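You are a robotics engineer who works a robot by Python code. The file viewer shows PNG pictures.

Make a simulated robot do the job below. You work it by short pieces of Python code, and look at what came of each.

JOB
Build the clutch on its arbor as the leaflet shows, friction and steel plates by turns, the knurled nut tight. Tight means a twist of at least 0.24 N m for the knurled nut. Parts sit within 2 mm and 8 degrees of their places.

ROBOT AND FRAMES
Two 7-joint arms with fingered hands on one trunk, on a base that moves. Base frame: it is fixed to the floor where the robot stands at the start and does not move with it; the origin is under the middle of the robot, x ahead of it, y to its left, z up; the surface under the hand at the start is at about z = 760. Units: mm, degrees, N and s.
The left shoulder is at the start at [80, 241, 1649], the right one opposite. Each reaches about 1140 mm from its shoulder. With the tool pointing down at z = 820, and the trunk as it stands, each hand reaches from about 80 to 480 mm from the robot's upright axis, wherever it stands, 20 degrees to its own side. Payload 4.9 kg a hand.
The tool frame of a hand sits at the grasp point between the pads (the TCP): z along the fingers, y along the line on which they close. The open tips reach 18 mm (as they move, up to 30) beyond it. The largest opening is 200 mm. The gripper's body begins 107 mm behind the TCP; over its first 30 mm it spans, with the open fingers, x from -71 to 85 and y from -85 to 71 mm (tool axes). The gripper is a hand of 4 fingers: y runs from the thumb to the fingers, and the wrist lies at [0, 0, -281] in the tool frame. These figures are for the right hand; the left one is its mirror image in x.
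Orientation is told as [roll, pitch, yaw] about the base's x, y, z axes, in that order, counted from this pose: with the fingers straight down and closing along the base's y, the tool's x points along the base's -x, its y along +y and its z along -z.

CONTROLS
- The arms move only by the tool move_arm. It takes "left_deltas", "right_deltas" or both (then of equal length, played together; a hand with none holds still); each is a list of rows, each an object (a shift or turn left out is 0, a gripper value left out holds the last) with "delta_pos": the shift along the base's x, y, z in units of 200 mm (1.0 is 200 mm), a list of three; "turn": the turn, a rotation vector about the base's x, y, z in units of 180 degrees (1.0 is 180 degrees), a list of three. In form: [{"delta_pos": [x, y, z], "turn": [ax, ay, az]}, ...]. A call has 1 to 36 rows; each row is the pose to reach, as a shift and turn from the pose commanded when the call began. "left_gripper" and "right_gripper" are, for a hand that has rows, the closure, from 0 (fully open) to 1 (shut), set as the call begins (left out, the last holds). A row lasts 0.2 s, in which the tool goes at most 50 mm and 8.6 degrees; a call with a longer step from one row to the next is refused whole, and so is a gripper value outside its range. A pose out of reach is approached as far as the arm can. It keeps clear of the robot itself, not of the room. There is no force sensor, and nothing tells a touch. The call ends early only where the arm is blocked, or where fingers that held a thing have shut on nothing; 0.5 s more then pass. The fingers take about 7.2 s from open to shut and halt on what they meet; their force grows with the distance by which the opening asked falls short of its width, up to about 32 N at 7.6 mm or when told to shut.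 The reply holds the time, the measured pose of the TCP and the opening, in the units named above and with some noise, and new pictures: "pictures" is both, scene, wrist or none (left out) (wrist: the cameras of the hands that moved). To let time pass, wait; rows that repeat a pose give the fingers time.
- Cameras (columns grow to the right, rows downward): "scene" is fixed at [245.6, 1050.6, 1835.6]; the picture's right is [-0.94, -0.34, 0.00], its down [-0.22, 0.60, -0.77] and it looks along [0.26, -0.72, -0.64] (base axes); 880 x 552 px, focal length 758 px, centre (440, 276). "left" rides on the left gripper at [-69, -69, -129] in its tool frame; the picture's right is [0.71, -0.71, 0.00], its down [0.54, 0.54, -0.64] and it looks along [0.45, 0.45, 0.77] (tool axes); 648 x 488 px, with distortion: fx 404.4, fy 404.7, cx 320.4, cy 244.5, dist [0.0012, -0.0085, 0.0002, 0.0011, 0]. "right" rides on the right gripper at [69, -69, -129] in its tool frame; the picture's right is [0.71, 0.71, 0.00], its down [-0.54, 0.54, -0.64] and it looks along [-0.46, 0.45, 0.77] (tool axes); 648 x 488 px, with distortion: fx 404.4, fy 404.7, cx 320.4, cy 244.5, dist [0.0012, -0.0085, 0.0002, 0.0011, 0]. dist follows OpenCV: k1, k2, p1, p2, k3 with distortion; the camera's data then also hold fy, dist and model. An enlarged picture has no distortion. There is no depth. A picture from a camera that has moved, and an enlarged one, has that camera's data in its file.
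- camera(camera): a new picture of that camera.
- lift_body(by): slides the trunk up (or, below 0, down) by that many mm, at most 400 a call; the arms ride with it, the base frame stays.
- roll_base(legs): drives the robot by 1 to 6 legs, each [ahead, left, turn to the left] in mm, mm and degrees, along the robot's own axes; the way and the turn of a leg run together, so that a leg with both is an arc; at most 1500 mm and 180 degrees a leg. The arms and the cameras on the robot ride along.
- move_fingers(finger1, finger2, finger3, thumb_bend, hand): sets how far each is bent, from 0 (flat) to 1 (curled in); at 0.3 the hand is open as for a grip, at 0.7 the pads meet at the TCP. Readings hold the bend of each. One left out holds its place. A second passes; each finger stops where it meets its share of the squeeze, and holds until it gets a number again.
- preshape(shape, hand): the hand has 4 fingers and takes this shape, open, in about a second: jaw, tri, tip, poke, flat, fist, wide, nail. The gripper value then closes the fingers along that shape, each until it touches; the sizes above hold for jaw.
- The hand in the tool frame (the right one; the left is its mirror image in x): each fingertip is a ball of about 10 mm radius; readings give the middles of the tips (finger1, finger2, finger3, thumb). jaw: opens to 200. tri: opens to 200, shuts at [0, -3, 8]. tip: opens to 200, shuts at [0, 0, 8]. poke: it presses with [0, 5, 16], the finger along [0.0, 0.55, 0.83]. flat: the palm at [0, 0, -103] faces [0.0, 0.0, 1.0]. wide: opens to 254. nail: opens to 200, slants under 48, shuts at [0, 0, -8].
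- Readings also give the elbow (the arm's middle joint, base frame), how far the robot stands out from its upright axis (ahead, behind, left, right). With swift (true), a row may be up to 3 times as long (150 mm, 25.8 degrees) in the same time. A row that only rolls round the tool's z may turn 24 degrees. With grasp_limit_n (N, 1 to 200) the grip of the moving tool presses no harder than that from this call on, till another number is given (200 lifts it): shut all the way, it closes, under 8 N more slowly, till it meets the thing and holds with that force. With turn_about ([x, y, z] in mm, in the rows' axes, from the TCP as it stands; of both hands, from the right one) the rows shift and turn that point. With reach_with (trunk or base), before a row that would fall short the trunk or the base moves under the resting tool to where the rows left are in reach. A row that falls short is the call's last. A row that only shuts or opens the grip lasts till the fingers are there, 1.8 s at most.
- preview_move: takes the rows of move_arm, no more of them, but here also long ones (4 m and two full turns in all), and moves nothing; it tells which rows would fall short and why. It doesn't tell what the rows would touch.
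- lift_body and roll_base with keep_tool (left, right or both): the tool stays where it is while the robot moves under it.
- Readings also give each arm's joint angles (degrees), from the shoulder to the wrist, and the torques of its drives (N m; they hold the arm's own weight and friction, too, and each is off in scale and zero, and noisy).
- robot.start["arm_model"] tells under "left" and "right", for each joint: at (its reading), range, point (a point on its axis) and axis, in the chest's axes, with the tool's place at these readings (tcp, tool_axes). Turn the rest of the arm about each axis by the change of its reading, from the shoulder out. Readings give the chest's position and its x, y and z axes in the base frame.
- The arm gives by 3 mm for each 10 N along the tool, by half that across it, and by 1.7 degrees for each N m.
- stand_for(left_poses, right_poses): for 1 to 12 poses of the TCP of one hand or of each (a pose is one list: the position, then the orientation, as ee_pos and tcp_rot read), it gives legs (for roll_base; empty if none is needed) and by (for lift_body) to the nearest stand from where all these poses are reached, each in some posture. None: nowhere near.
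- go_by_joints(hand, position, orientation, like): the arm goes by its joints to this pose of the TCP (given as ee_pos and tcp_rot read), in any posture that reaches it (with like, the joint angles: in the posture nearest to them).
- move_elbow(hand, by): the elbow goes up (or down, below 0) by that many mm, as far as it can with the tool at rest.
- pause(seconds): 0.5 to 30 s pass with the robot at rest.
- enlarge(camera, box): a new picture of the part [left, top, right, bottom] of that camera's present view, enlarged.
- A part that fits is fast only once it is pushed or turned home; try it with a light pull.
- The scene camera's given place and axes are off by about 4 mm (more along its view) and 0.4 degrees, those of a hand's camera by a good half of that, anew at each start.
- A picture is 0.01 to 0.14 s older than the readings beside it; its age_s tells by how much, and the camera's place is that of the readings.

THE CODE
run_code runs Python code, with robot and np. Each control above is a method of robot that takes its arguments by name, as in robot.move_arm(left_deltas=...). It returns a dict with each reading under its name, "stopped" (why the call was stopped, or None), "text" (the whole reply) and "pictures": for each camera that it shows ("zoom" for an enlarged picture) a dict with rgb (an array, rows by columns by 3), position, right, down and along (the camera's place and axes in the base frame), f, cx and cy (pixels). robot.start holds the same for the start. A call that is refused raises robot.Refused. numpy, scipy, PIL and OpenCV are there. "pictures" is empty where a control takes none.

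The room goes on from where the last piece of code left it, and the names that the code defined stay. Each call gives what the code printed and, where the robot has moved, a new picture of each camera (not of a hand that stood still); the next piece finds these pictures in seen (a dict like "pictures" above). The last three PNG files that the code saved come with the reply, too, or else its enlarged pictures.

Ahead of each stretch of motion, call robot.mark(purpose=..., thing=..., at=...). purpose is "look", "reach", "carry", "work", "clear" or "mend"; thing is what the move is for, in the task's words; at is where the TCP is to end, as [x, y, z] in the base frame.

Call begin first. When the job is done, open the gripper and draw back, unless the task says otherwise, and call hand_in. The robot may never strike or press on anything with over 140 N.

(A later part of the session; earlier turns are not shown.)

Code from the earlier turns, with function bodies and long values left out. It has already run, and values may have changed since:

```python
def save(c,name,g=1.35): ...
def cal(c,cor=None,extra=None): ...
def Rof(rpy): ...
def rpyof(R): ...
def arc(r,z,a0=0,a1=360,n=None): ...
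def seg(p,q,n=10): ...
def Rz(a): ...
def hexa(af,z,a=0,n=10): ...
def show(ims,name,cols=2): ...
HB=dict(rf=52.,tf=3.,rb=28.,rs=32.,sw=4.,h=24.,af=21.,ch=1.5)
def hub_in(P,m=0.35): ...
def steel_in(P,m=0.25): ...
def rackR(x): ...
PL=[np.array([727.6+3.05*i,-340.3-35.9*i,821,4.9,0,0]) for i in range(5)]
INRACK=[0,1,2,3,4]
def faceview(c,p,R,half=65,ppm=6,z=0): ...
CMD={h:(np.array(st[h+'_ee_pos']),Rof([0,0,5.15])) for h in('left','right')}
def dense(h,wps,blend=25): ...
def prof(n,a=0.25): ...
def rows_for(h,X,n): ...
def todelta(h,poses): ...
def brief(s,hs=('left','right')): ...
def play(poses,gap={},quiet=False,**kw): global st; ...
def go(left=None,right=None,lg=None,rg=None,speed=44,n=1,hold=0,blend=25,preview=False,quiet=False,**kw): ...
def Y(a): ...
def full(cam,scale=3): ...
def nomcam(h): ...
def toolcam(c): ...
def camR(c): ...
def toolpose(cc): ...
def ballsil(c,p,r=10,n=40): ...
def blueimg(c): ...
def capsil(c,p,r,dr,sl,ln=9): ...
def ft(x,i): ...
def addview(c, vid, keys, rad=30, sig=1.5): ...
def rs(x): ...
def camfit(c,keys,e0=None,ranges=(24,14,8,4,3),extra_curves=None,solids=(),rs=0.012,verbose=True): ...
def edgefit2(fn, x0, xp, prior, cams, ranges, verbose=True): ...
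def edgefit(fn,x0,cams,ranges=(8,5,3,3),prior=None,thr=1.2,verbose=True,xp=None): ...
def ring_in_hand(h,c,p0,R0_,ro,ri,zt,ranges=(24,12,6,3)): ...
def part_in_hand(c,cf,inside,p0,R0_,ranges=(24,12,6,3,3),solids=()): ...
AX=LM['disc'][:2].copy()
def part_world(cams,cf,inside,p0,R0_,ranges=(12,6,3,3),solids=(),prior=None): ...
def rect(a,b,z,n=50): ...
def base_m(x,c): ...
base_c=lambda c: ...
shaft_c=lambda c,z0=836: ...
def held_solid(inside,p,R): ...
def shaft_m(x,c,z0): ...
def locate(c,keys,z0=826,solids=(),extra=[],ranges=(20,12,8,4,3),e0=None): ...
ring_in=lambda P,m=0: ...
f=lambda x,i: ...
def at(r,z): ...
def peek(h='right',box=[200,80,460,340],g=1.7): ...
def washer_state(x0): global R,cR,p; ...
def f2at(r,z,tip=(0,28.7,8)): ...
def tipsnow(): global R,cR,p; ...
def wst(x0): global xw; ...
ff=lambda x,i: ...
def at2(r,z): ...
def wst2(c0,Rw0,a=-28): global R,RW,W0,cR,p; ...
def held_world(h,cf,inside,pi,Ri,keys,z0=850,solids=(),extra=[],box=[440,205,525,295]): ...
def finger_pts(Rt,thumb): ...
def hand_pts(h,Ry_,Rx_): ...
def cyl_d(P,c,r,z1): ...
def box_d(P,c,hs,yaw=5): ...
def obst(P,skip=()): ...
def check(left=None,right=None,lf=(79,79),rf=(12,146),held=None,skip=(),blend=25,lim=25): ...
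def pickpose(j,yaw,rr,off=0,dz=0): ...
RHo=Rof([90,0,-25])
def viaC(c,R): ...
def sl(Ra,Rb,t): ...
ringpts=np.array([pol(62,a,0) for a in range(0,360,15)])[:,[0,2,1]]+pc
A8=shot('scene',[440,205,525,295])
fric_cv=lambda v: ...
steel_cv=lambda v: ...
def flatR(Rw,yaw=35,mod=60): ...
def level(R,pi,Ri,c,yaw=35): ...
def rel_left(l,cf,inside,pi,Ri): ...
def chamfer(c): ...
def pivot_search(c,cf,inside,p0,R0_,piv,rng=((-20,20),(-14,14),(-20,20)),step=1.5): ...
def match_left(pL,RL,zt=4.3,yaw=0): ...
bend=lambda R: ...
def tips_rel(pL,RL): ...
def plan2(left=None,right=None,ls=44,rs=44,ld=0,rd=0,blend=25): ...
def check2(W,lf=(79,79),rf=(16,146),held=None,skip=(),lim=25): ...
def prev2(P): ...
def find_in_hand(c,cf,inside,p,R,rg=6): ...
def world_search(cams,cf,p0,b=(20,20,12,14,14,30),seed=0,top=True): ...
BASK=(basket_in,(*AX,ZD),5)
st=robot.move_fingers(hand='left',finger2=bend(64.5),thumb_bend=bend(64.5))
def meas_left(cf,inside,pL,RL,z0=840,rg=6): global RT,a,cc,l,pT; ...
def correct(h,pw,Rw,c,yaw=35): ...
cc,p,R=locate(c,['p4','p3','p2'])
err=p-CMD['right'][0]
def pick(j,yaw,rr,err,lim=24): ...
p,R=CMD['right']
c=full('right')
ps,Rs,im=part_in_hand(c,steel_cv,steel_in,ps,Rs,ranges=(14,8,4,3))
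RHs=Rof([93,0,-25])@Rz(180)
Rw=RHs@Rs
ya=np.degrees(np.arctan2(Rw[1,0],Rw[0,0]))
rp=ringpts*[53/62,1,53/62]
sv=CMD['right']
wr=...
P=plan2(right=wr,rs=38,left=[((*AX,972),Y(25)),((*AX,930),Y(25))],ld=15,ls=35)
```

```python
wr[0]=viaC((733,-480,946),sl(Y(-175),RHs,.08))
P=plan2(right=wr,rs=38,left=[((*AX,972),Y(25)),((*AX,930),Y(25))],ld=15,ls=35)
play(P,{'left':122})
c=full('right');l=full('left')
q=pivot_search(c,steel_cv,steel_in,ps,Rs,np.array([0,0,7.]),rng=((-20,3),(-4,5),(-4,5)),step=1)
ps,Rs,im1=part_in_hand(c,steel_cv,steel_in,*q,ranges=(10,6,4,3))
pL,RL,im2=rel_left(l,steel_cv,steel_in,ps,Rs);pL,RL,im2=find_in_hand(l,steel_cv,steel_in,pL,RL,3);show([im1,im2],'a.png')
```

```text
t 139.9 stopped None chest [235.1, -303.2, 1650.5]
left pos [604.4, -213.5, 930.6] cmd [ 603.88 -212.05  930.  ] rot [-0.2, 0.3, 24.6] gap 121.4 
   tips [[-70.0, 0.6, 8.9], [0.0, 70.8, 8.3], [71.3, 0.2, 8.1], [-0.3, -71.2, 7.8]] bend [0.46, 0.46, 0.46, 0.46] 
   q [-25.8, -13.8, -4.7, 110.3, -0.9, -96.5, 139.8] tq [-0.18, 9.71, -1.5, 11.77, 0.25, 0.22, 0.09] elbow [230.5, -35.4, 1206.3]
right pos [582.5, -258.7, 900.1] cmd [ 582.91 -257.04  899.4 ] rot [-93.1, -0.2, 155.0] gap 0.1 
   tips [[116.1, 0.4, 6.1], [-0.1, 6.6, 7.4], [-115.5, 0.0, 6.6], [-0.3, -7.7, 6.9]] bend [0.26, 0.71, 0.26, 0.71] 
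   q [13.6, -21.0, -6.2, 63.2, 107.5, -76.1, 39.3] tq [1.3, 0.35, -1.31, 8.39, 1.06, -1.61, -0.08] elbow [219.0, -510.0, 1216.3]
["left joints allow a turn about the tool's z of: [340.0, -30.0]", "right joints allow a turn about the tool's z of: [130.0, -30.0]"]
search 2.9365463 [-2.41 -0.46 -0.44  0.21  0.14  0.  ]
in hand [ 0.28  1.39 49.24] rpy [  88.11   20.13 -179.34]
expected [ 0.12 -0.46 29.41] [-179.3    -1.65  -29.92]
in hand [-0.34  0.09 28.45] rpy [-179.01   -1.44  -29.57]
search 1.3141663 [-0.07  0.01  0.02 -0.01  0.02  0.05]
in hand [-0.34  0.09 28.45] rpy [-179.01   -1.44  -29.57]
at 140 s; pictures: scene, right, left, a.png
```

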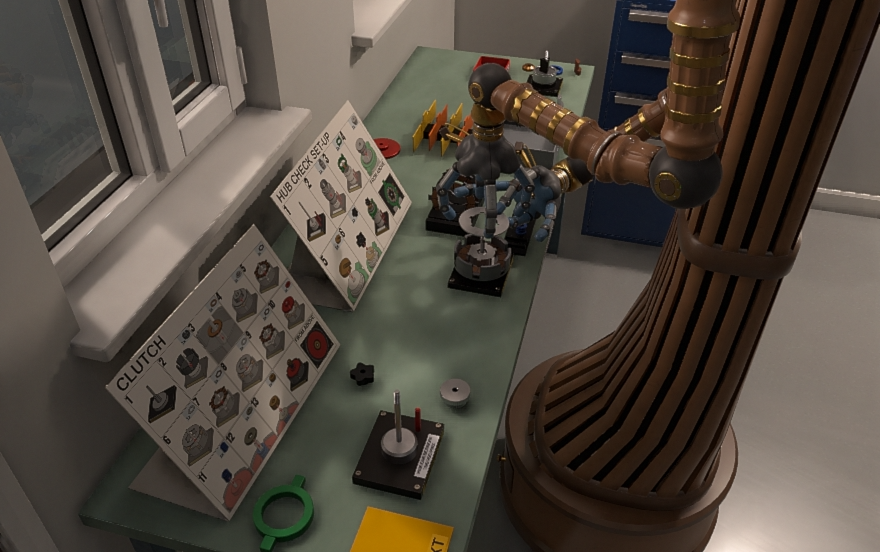

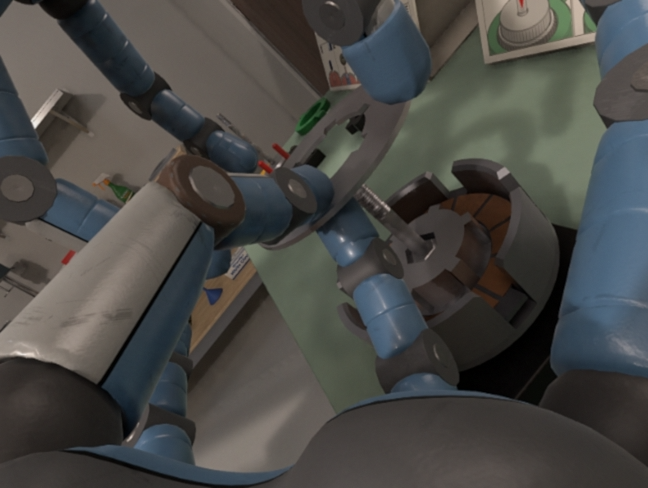

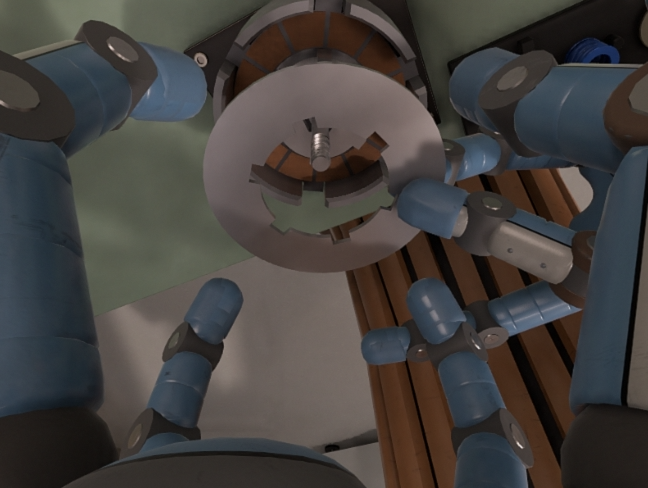

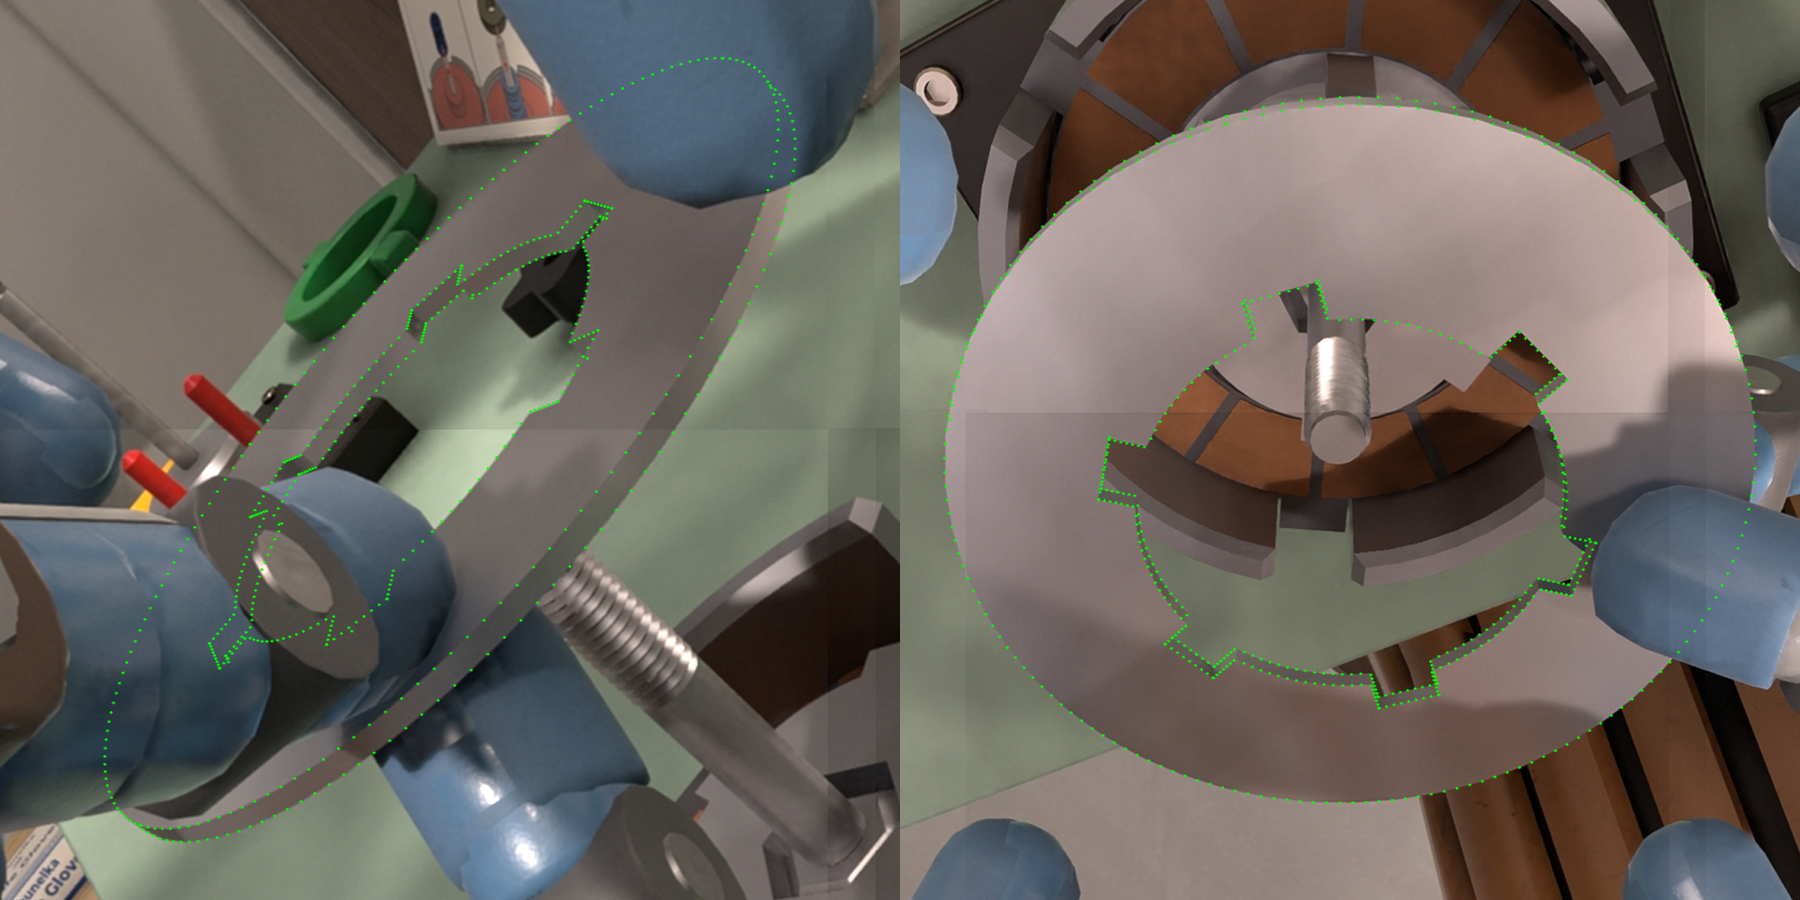

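```python
t=match_left(pL,RL,7.1,None);print(t[0],rpyof(t[1]))
robot.mark(purpose='reach',thing='steel plate',at=[float(v) for v in t[0]])
go(left=[t],speed=12,n=3,quiet=True)
l=full('left');pL,RL,im2=rel_left(l,steel_cv,steel_in,ps,Rs);pL,RL,im2=find_in_hand(l,steel_cv,steel_in,pL,RL,3);tips_rel(pL,RL);show([im2],'a.png',1)
```

```text
[ 603.97 -211.94  908.65] [ 0.15 -1.74 25.01]
expected [ 0.49 -0.55  8.05] [179.7   -0.21 -29.92]
in hand [-0.44 -0.7   6.73] rpy [179.97  -0.26 -29.94]
search 1.4044855 [ 0.02  0.   -0.14 -0.01  0.01  0.02]
in hand [-0.44 -0.69  6.74] rpy [179.97  -0.25 -29.95]
r [69.56 71.5  71.75 70.51] az [ -31.02 -120.31  150.77   60.17] z(tool dir) [2.41 1.37 1.1  1.24]
at 141 s; pictures: scene, left, a.png
```

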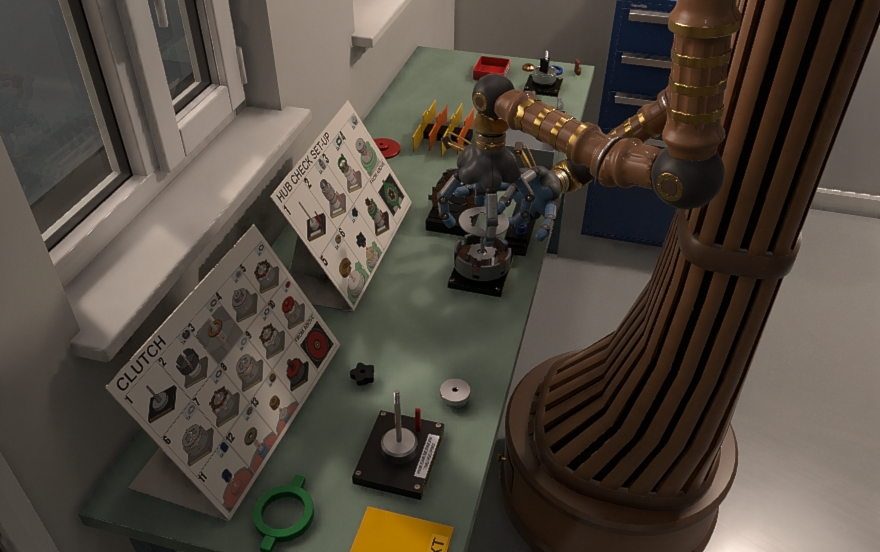

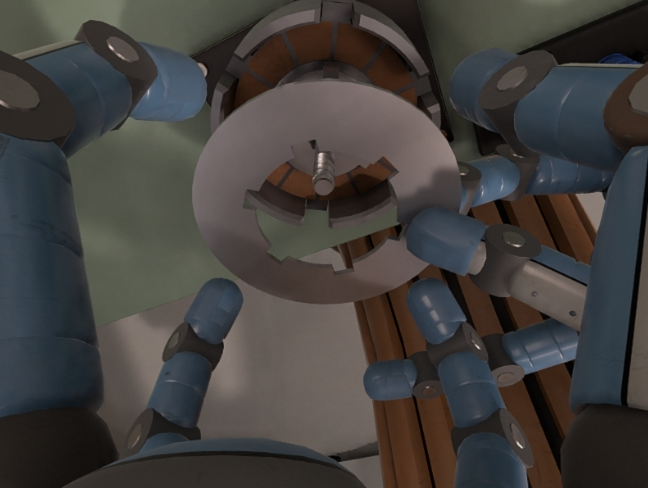

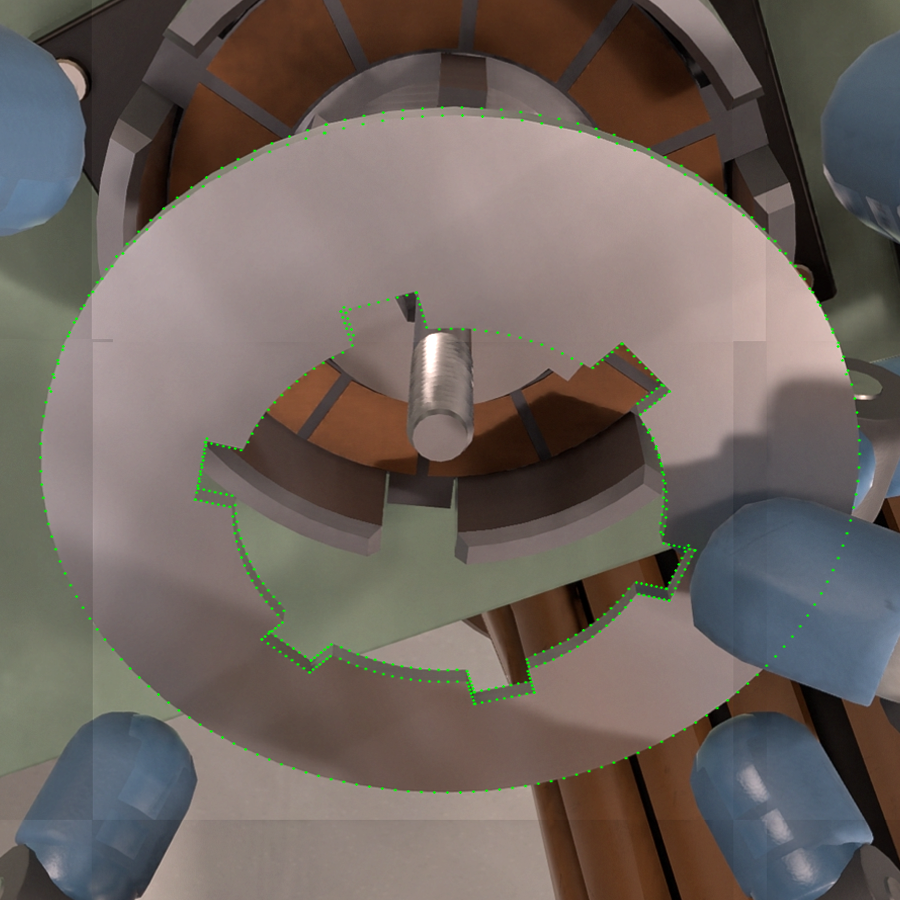

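```python
go(left=[CMD['left']],lg=91,hold=1,grasp_limit_n=7)
l=full('left');pL,RL,im2=find_in_hand(l,steel_cv,steel_in,pL,RL,6);tips_rel(pL,RL);show([im2],'a.png',1)
```

```text
t 141.8 stopped None chest [235.1, -303.2, 1650.5]
left pos [604.3, -214.5, 909.3] cmd [ 603.97 -211.94  908.65] rot [0.4, -1.9, 25.0] gap 103.2 
   tips [[-59.6, 0.1, 7.4], [0.2, 61.2, 8.2], [60.4, 0.4, 7.4], [0.1, -60.2, 8.0]] bend [0.5, 0.5, 0.5, 0.49] 
   q [-26.1, -14.4, -5.6, 107.9, -3.1, -92.5, 141.3] tq [-0.92, 10.41, -1.63, 11.74, 0.22, 0.32, 0.21] elbow [225.0, -34.6, 1205.9]
["left joints allow a turn about the tool's z of: [340.0, -30.0]"]
search 1.9153695 [-0.56  0.13 -0.59  0.15  0.62 -0.13]
in hand [-0.48 -0.27  6.18] rpy [-179.86   -0.23  -29.24]
r [59.12 61.47 60.89 59.94] az [ -29.59 -119.87  151.39   61.32] z(tool dir) [1.5  2.03 0.94 1.81]
at 142 s; pictures: scene, left, a.png
```

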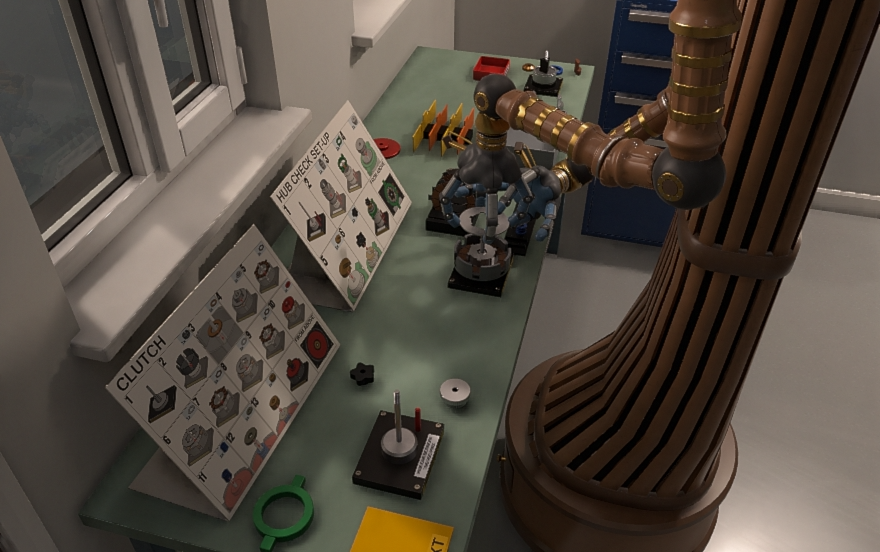

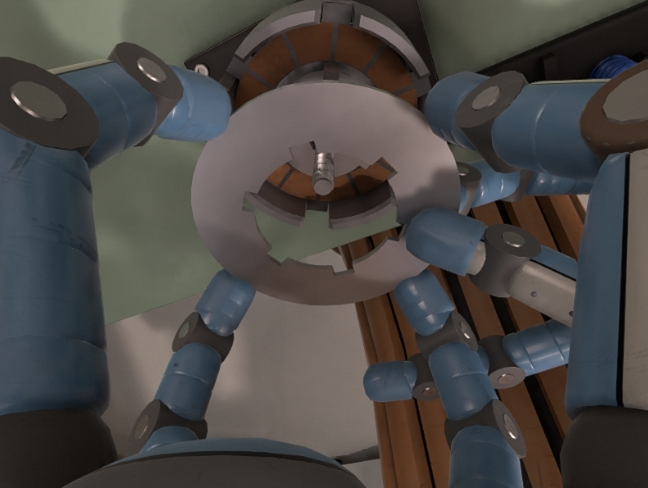

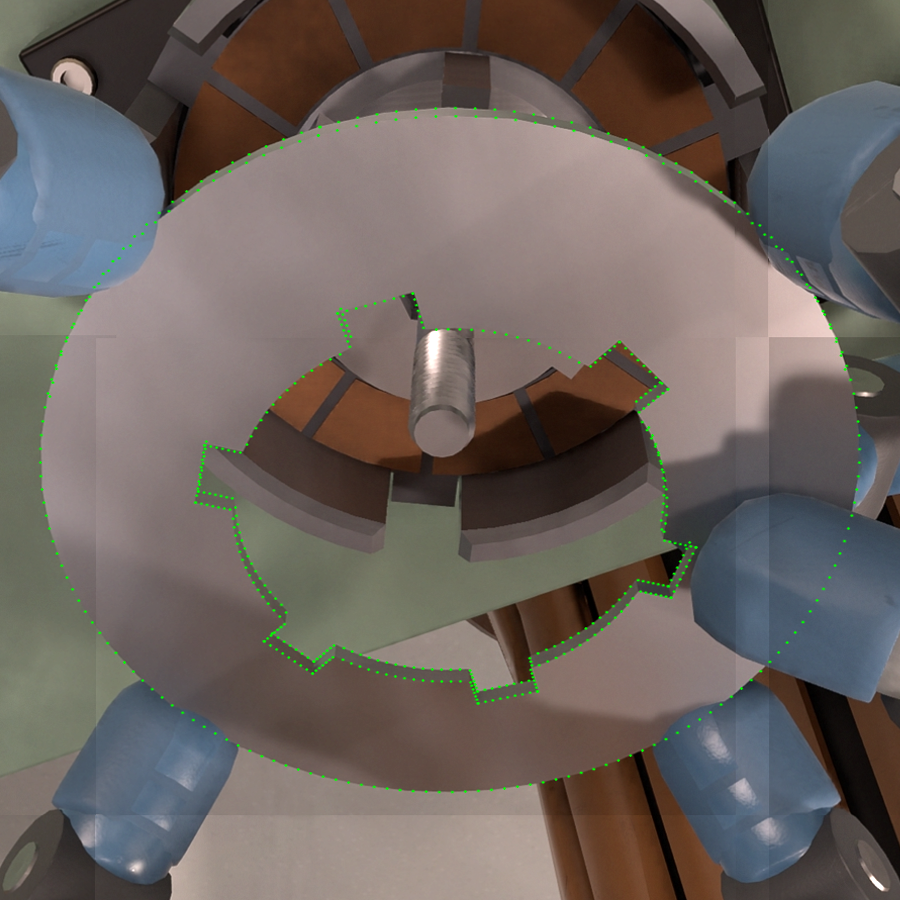

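```python
robot.mark(purpose='clear',thing='steel plate',at=[552,-322,915])
go(right=[CMD['right']],rg=14,quiet=True)
l=full('left');pL,RL,im2=find_in_hand(l,steel_cv,steel_in,pL,RL,6);tips_rel(pL,RL)
assert abs(pL[2]-6.5)<3
pr,Rr=CMD['right'];HC=np.array([AX[0]+.35,AX[1]-.2])
tl=level(CMD['left'][1],pL,RL,(*HC,846));print(tl[0],rpyof(tl[1]))
P=plan2(right=[(pr-40*Rr[:,2]+[-8,0,3],Rr),((548,-325,925),Rof([80,0,-22])@Rz(180))],left=[tl],ls=28,ld=2,rs=38);check2(P,lf=(61,61))
```

```text
search 1.6370882 [-0.03 -0.04  0.09 -0.05  0.    0.03]
in hand [-0.53 -0.21  6.24] rpy [179.98  -0.22 -29.16]
r [59.07 61.42 60.94 59.99] az [ -29.46 -119.84  151.42   61.45] z(tool dir) [1.35 1.83 0.96 1.89]
[ 603.71 -212.09  852.24] [0.12 0.19 4.16]
8 rows {'right-p1': (22.9, 0), 'hands': (21.9, 0), 'left-basket': (6.0, 7)}
at 143 s; pictures: scene, right, 1409_zoom.png, 1410_zoom.png, 1411_zoom.png
```

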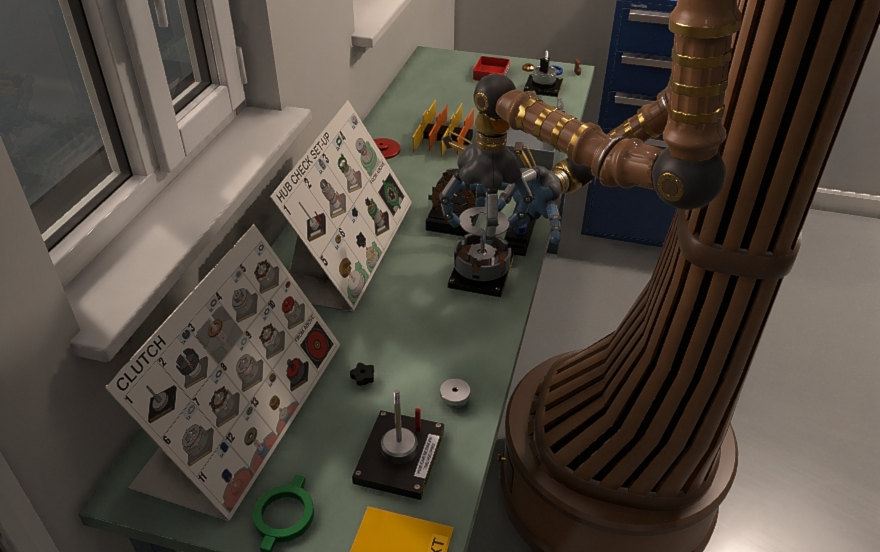

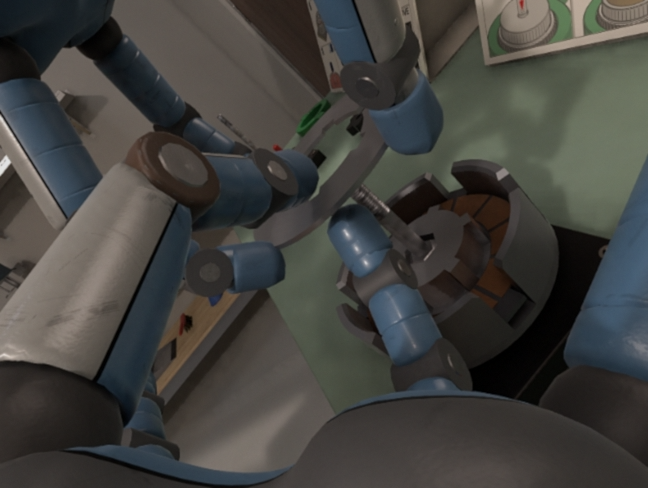

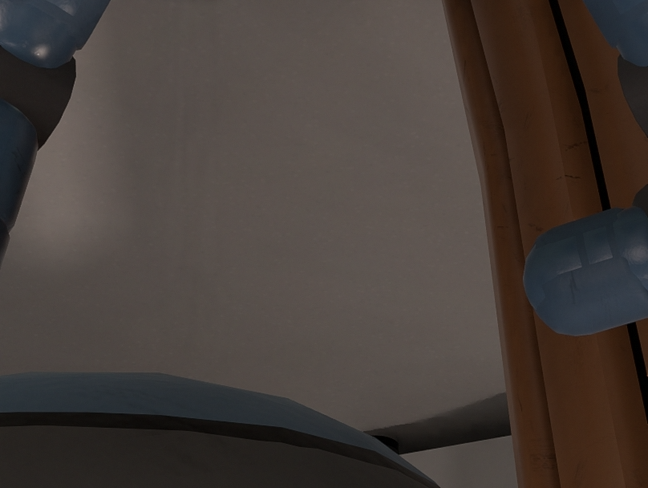

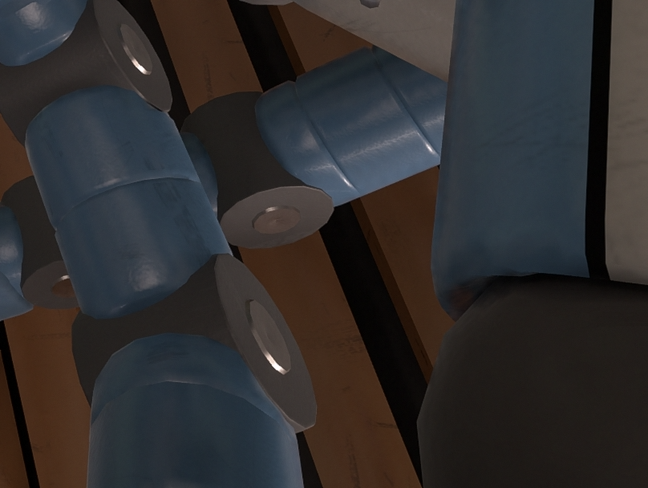

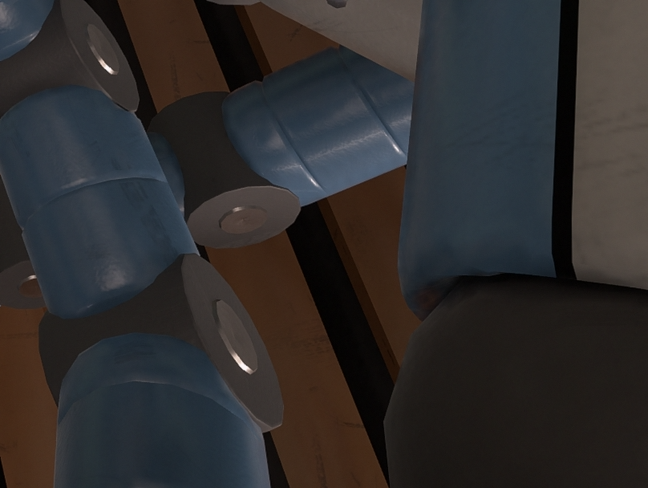

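```python
robot.mark(purpose='carry',thing='steel plate',at=[float(HC[0]),float(HC[1]),844])
play(P)
pL,RL,pw_,Rw_=meas_left(steel_cv,steel_in,pL,RL,z0=850,rg=3)
c=full('right');save(c,'r.png',1.7)
```

```text
t 145.9 stopped None chest [234.8, -303.6, 1650.5]
left pos [602.9, -214.0, 851.3] cmd [ 603.71 -212.09  852.24] rot [0.3, 0.2, 4.3] gap 103.2 
   tips [[-59.6, 0.1, 7.4], [0.2, 61.2, 8.2], [60.4, 0.4, 7.4], [0.1, -60.2, 8.0]] bend [0.5, 0.5, 0.5, 0.49] 
   q [-28.2, -12.9, -3.1, 98.6, -0.8, -85.9, 120.4] tq [-0.61, 10.81, -1.49, 12.44, 0.19, 0.13, 0.12] elbow [234.2, -33.0, 1203.3]
right pos [548.0, -326.0, 925.3] cmd [ 548. -325.  925.] rot [-80.1, 0.1, 157.8] gap 14.5 
   tips [[145.5, -0.5, -13.5], [0.6, 16.9, 8.1], [-144.9, 0.0, -12.8], [0.4, -16.5, 8.2]] bend [0.0, 0.67, 0.0, 0.67] 
   q [8.1, -31.8, 5.1, 86.0, 92.7, -73.8, 55.4] tq [1.14, -3.59, -0.81, 9.5, 1.11, -0.93, -0.08] elbow [134.5, -530.8, 1247.4]
["left joints allow a turn about the tool's z of: [320.0, -50.0]", "right joints allow a turn about the tool's z of: [110.0, -220.0]"]
search 1.2479924 [ 0.09  0.06 -0.11 -0.   -0.01 -0.  ]
in hand [-0.53 -0.24  6.22] rpy [179.97  -0.24 -29.06]
r [59.06 61.45 60.94 59.95] az [ -29.39 -119.75  151.55   61.56] z(tool dir) [1.38 1.82 0.96 1.93]
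fit [-0.01 -0.   -0.01  0.57  0.61  0.67] n [444] med 0.75
left at [ 602.19 -213.65  851.01] [0.26 0.19 4.31] err [-1.52 -1.56 -1.23]
by hand cam [ -1.16  -1.78 844.78]
world [ 602.61 -213.72  844.51] off axis [-1.27 -1.66] tilt [-0.13  0.19] yaw -24.76
at 146 s; pictures: scene, right, left, a.png, r.png
```

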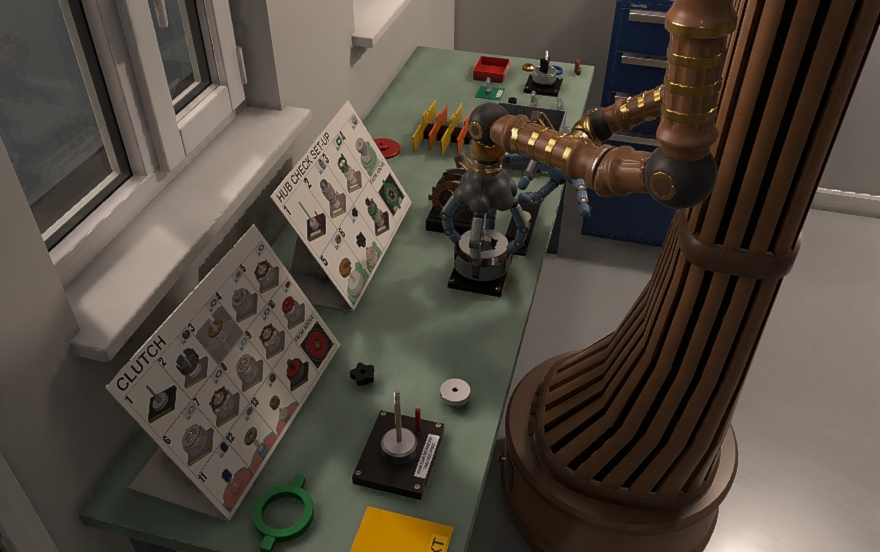

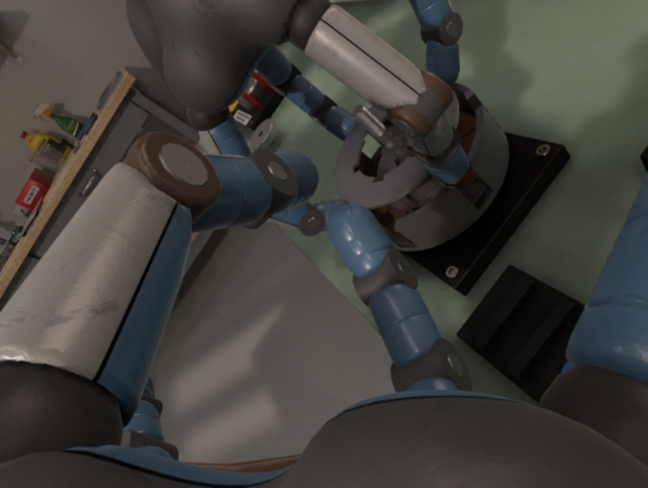

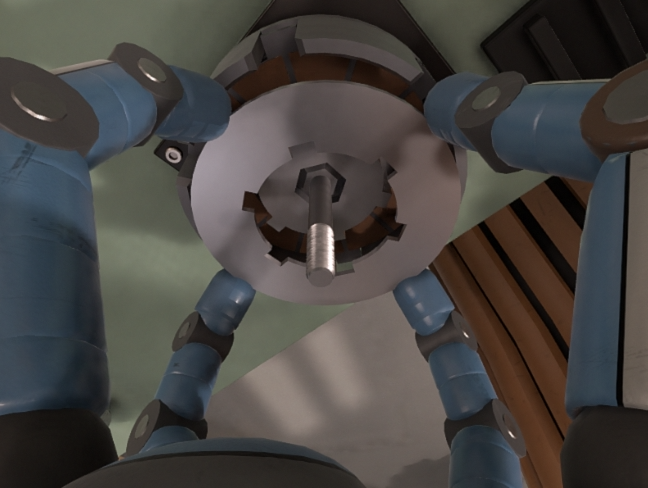

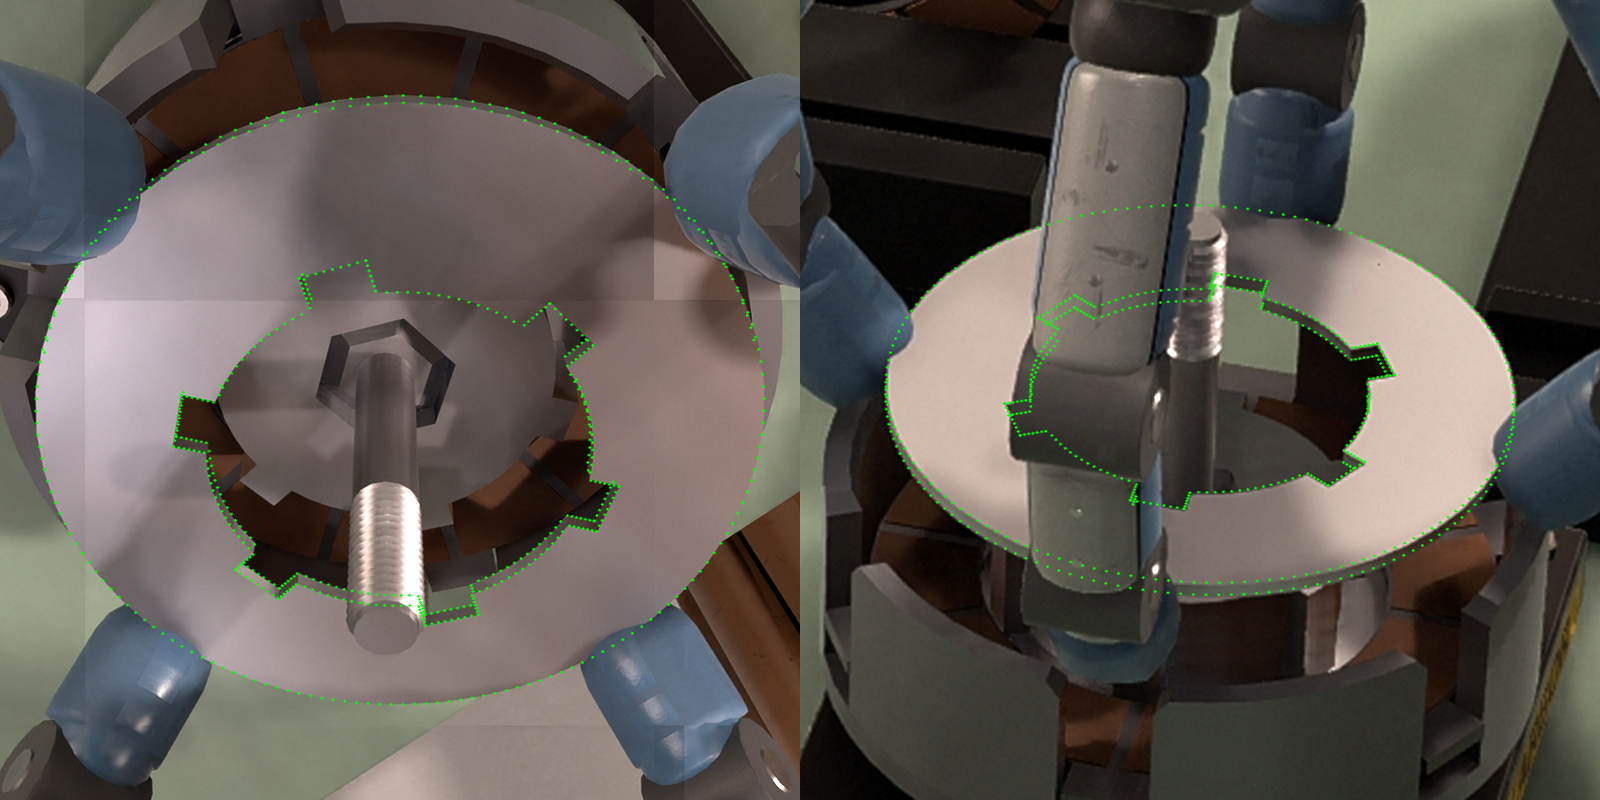

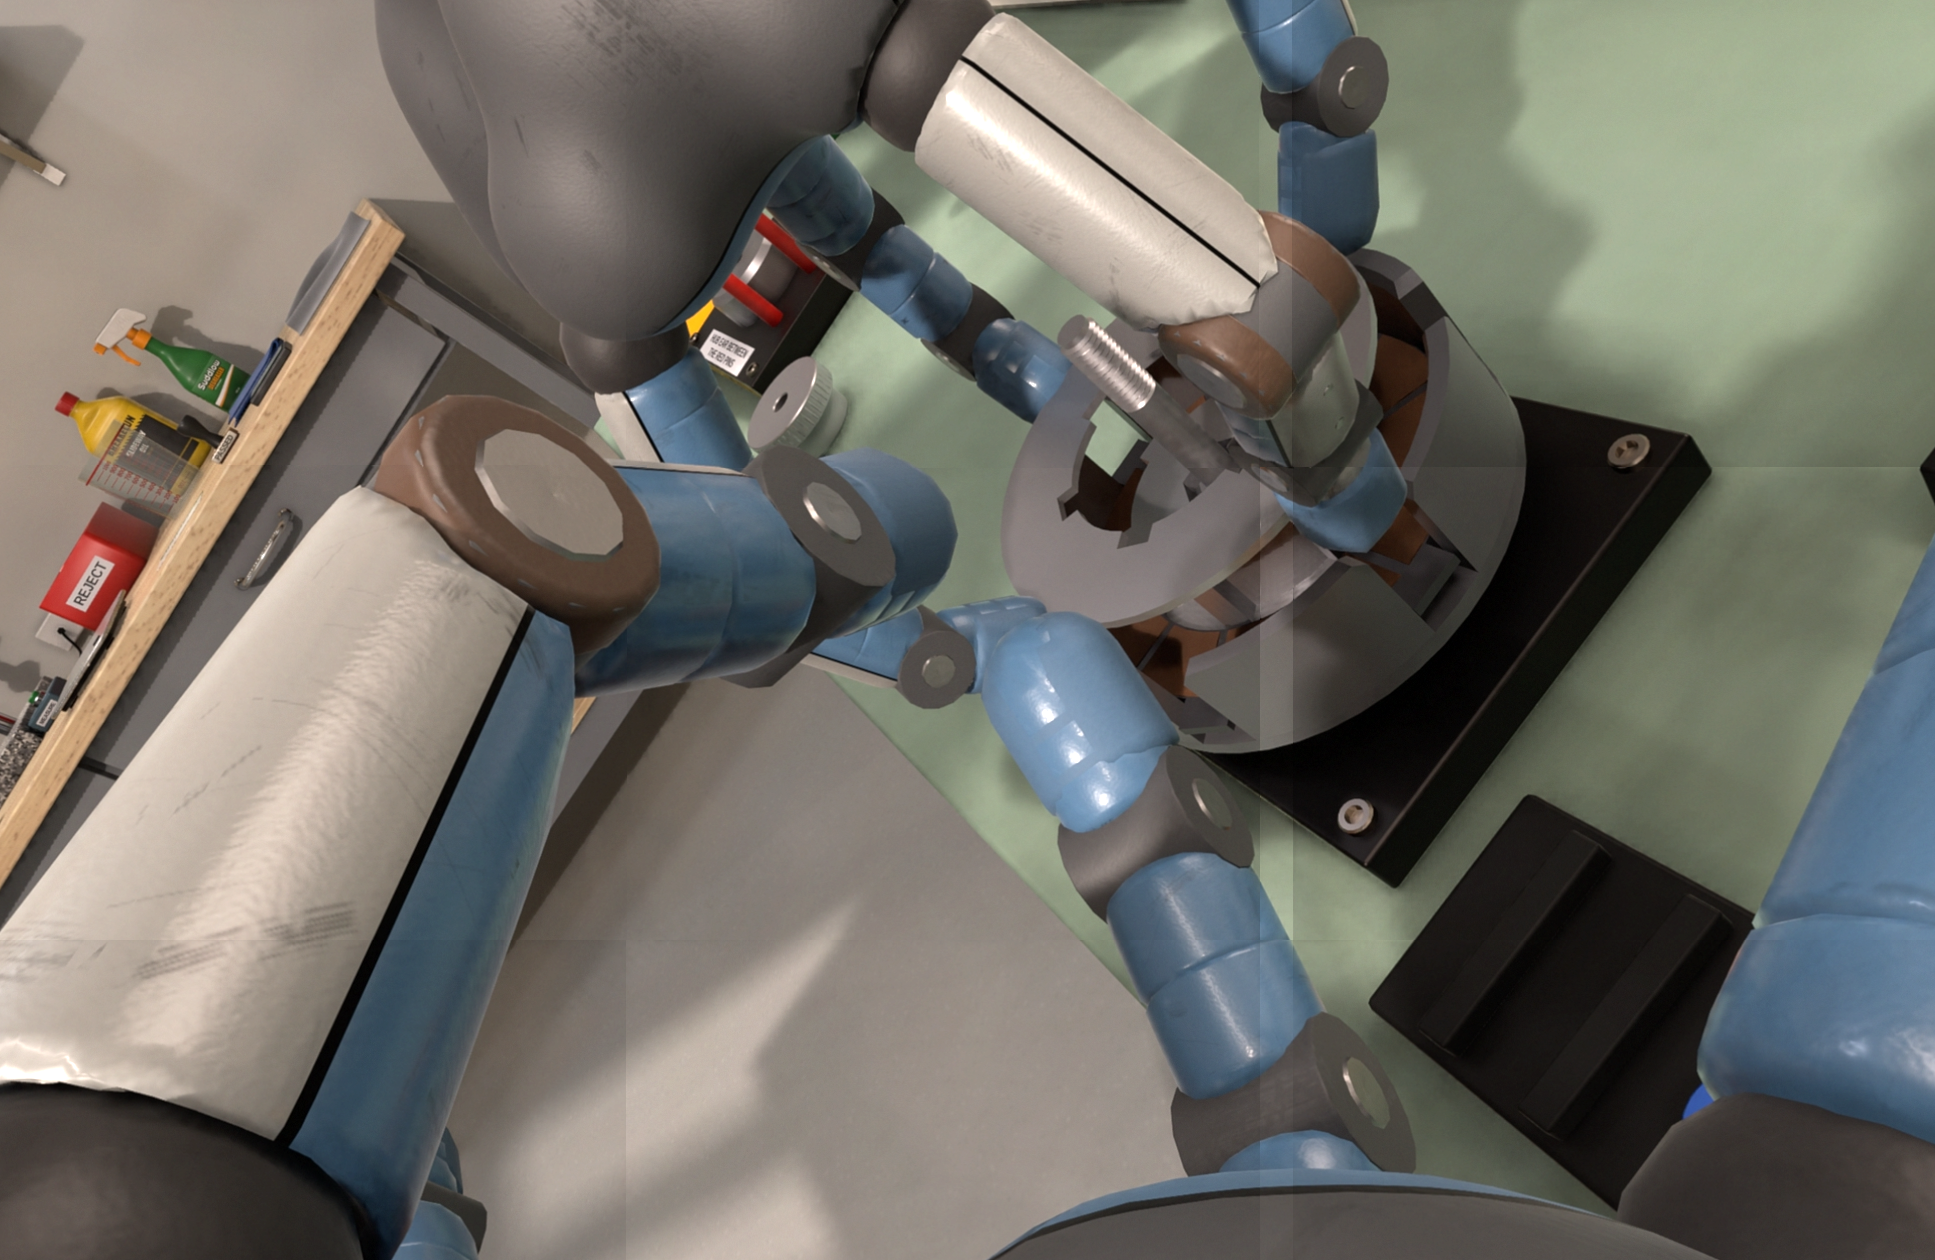

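```python
def hubtop_c(v=0):
    d=HB;rb,rs,sw,h=d['rb'],d['rs'],d['sw'],d['h'];cs=hexa(d['af'],h);x0=np.sqrt(rb**2-sw**2)
    for i in range(6):
        a=60*i;cs+=[arc(rb,h,a-20,a+20,20)]
        for sg in(-1,1): cs.append(seg([x0,sg*sw,h],[rs,sg*sw,h],8)@Rz(a+30).T)
        cs.append(seg([rs,-sw,h],[rs,sw,h],10)@Rz(a+30).T)
    return cs
def hubfit(cams,sol=()):
    return part_world(cams,hubtop_c,hub_in,np.array([*HC,798.6]),Rz(4.95),solids=[BASK]+list(sol),prior=[3,3,.3,.01,.01,3],ranges=(6,4,3,3))
h1=hubfit([cc],[held_solid(steel_in,pw_,Rw_)]);h2=hubfit([cal(A8)]);h3=hubfit([cc,cal(A8)],[])
show([h1[2][0],h2[2][0]],'a.png')
```

```text
world [ 604.65 -212.57  799.42] off axis [ 0.76 -0.52] tilt [ 0. -0.] yaw 4.97
world [ 604.07 -212.02  798.81] off axis [0.19 0.04] tilt [-0.  0.] yaw 4.74
world [ 604.22 -212.23  798.69] off axis [ 0.33 -0.18] tilt [-0. -0.] yaw 4.96
at 146 s; pictures: a.png
```

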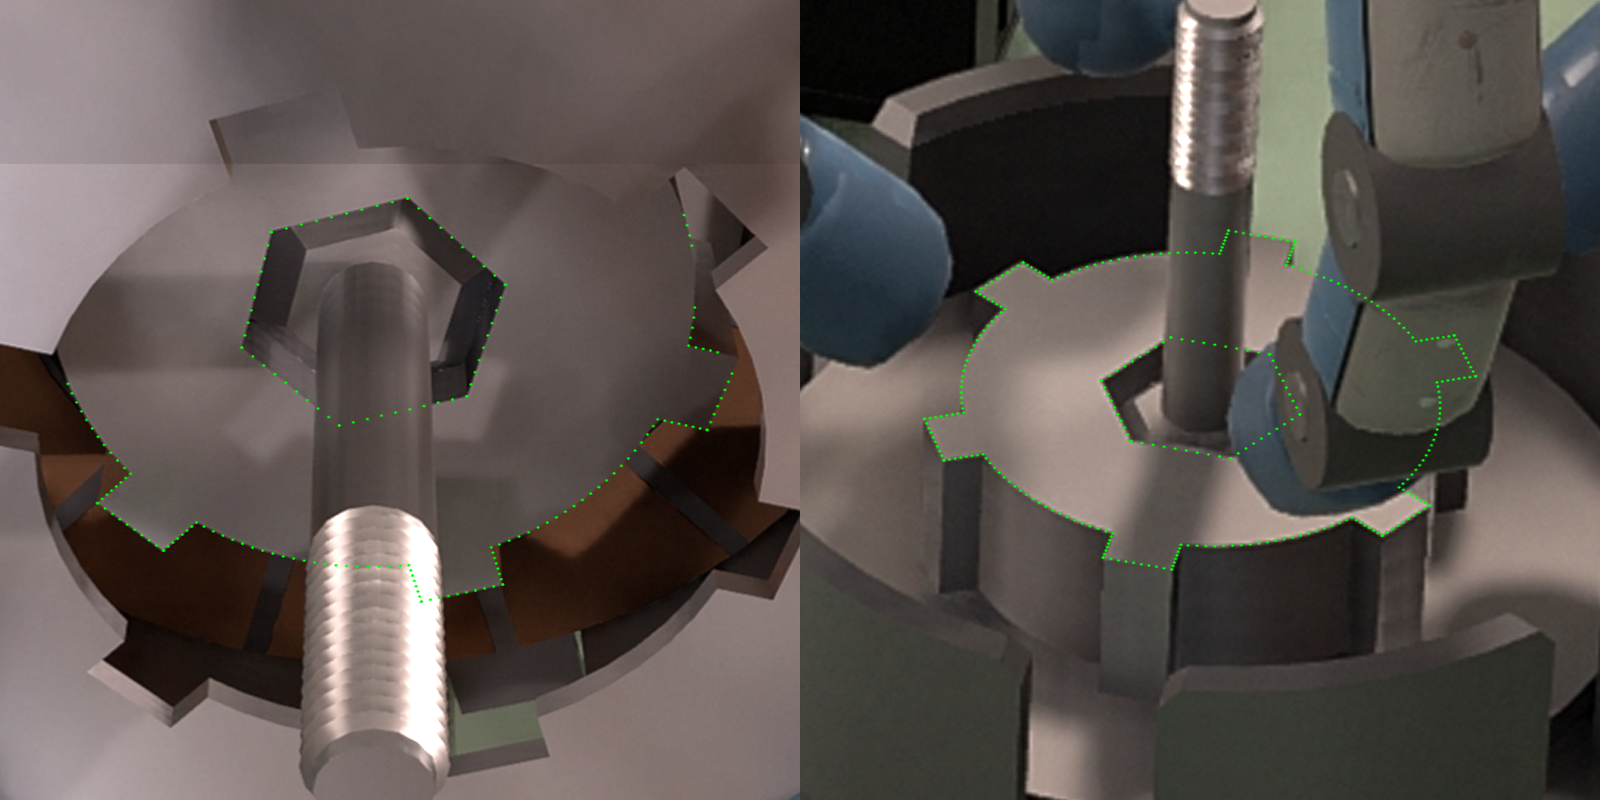

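```python
HC=AX+np.array([.42,-.26])
t=correct('left',pw_,Rw_,(*HC,839.2),34.95);print(t[0],rpyof(t[1]))
go(left=[t],n=3,quiet=True)
pL,RL,pw_,Rw_=meas_left(steel_cv,steel_in,pL,RL,z0=845,rg=2);h1=hubfit([cc],[held_solid(steel_in,pw_,Rw_)]);h3=hubfit([cc,cal(A8)],[]);brief(st,['left'])
```

```text
[ 605.39 -210.67  846.93] [-0.08  0.07  3.87]
search 1.2663221 [ 0.08 -0.03 -0.13  0.1  -0.06 -0.04]
in hand [-0.41 -0.32  6.18] rpy [180.    -0.31 -29.  ]
r [59.18 61.53 60.82 59.87] az [ -29.41 -119.58  151.68   61.5 ] z(tool dir) [1.5  1.86 0.93 1.98]
fit [-0.01  0.   -0.01 -0.79  0.27  1.2 ] n [441] med 0.68
left at [ 604.79 -212.45  847.21] [-0.28  0.04  3.83] err [-0.6  -1.78  0.29]
by hand cam [  1.34  -0.72 841.04]
world [ 605.11 -212.64  840.72] off axis [ 1.22 -0.59] tilt [ 0.13 -0.28] yaw -25.18
world [ 604.65 -212.6   799.49] off axis [ 0.77 -0.55] tilt [ 0. -0.] yaw 4.98
world [ 604.19 -212.21  798.71] off axis [ 0.3  -0.16] tilt [-0. -0.] yaw 4.96
t 146.8 stopped None chest [235.2, -303.8, 1649.6]
left pos [606.8, -211.1, 846.9] cmd [ 605.39 -210.67  846.93] rot [-0.2, 0.1, 3.8] gap 103.3 
   tips [[-59.6, 0.1, 7.4], [0.2, 61.2, 8.2], [60.4, 0.4, 7.4], [0.1, -60.2, 8.0]] bend [0.5, 0.5, 0.5, 0.49] 
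   q [-28.0, -12.8, -2.7, 97.9, -0.3, -85.0, 119.3] tq [-0.13, 10.0, -0.73, 11.0, 0.12, 0.23, 0.1] elbow [234.2, -33.0, 1203.3]
["left joints allow a turn about the tool's z of: [320.0, -60.0]"]
at 147 s; pictures: scene, left, a.png
```

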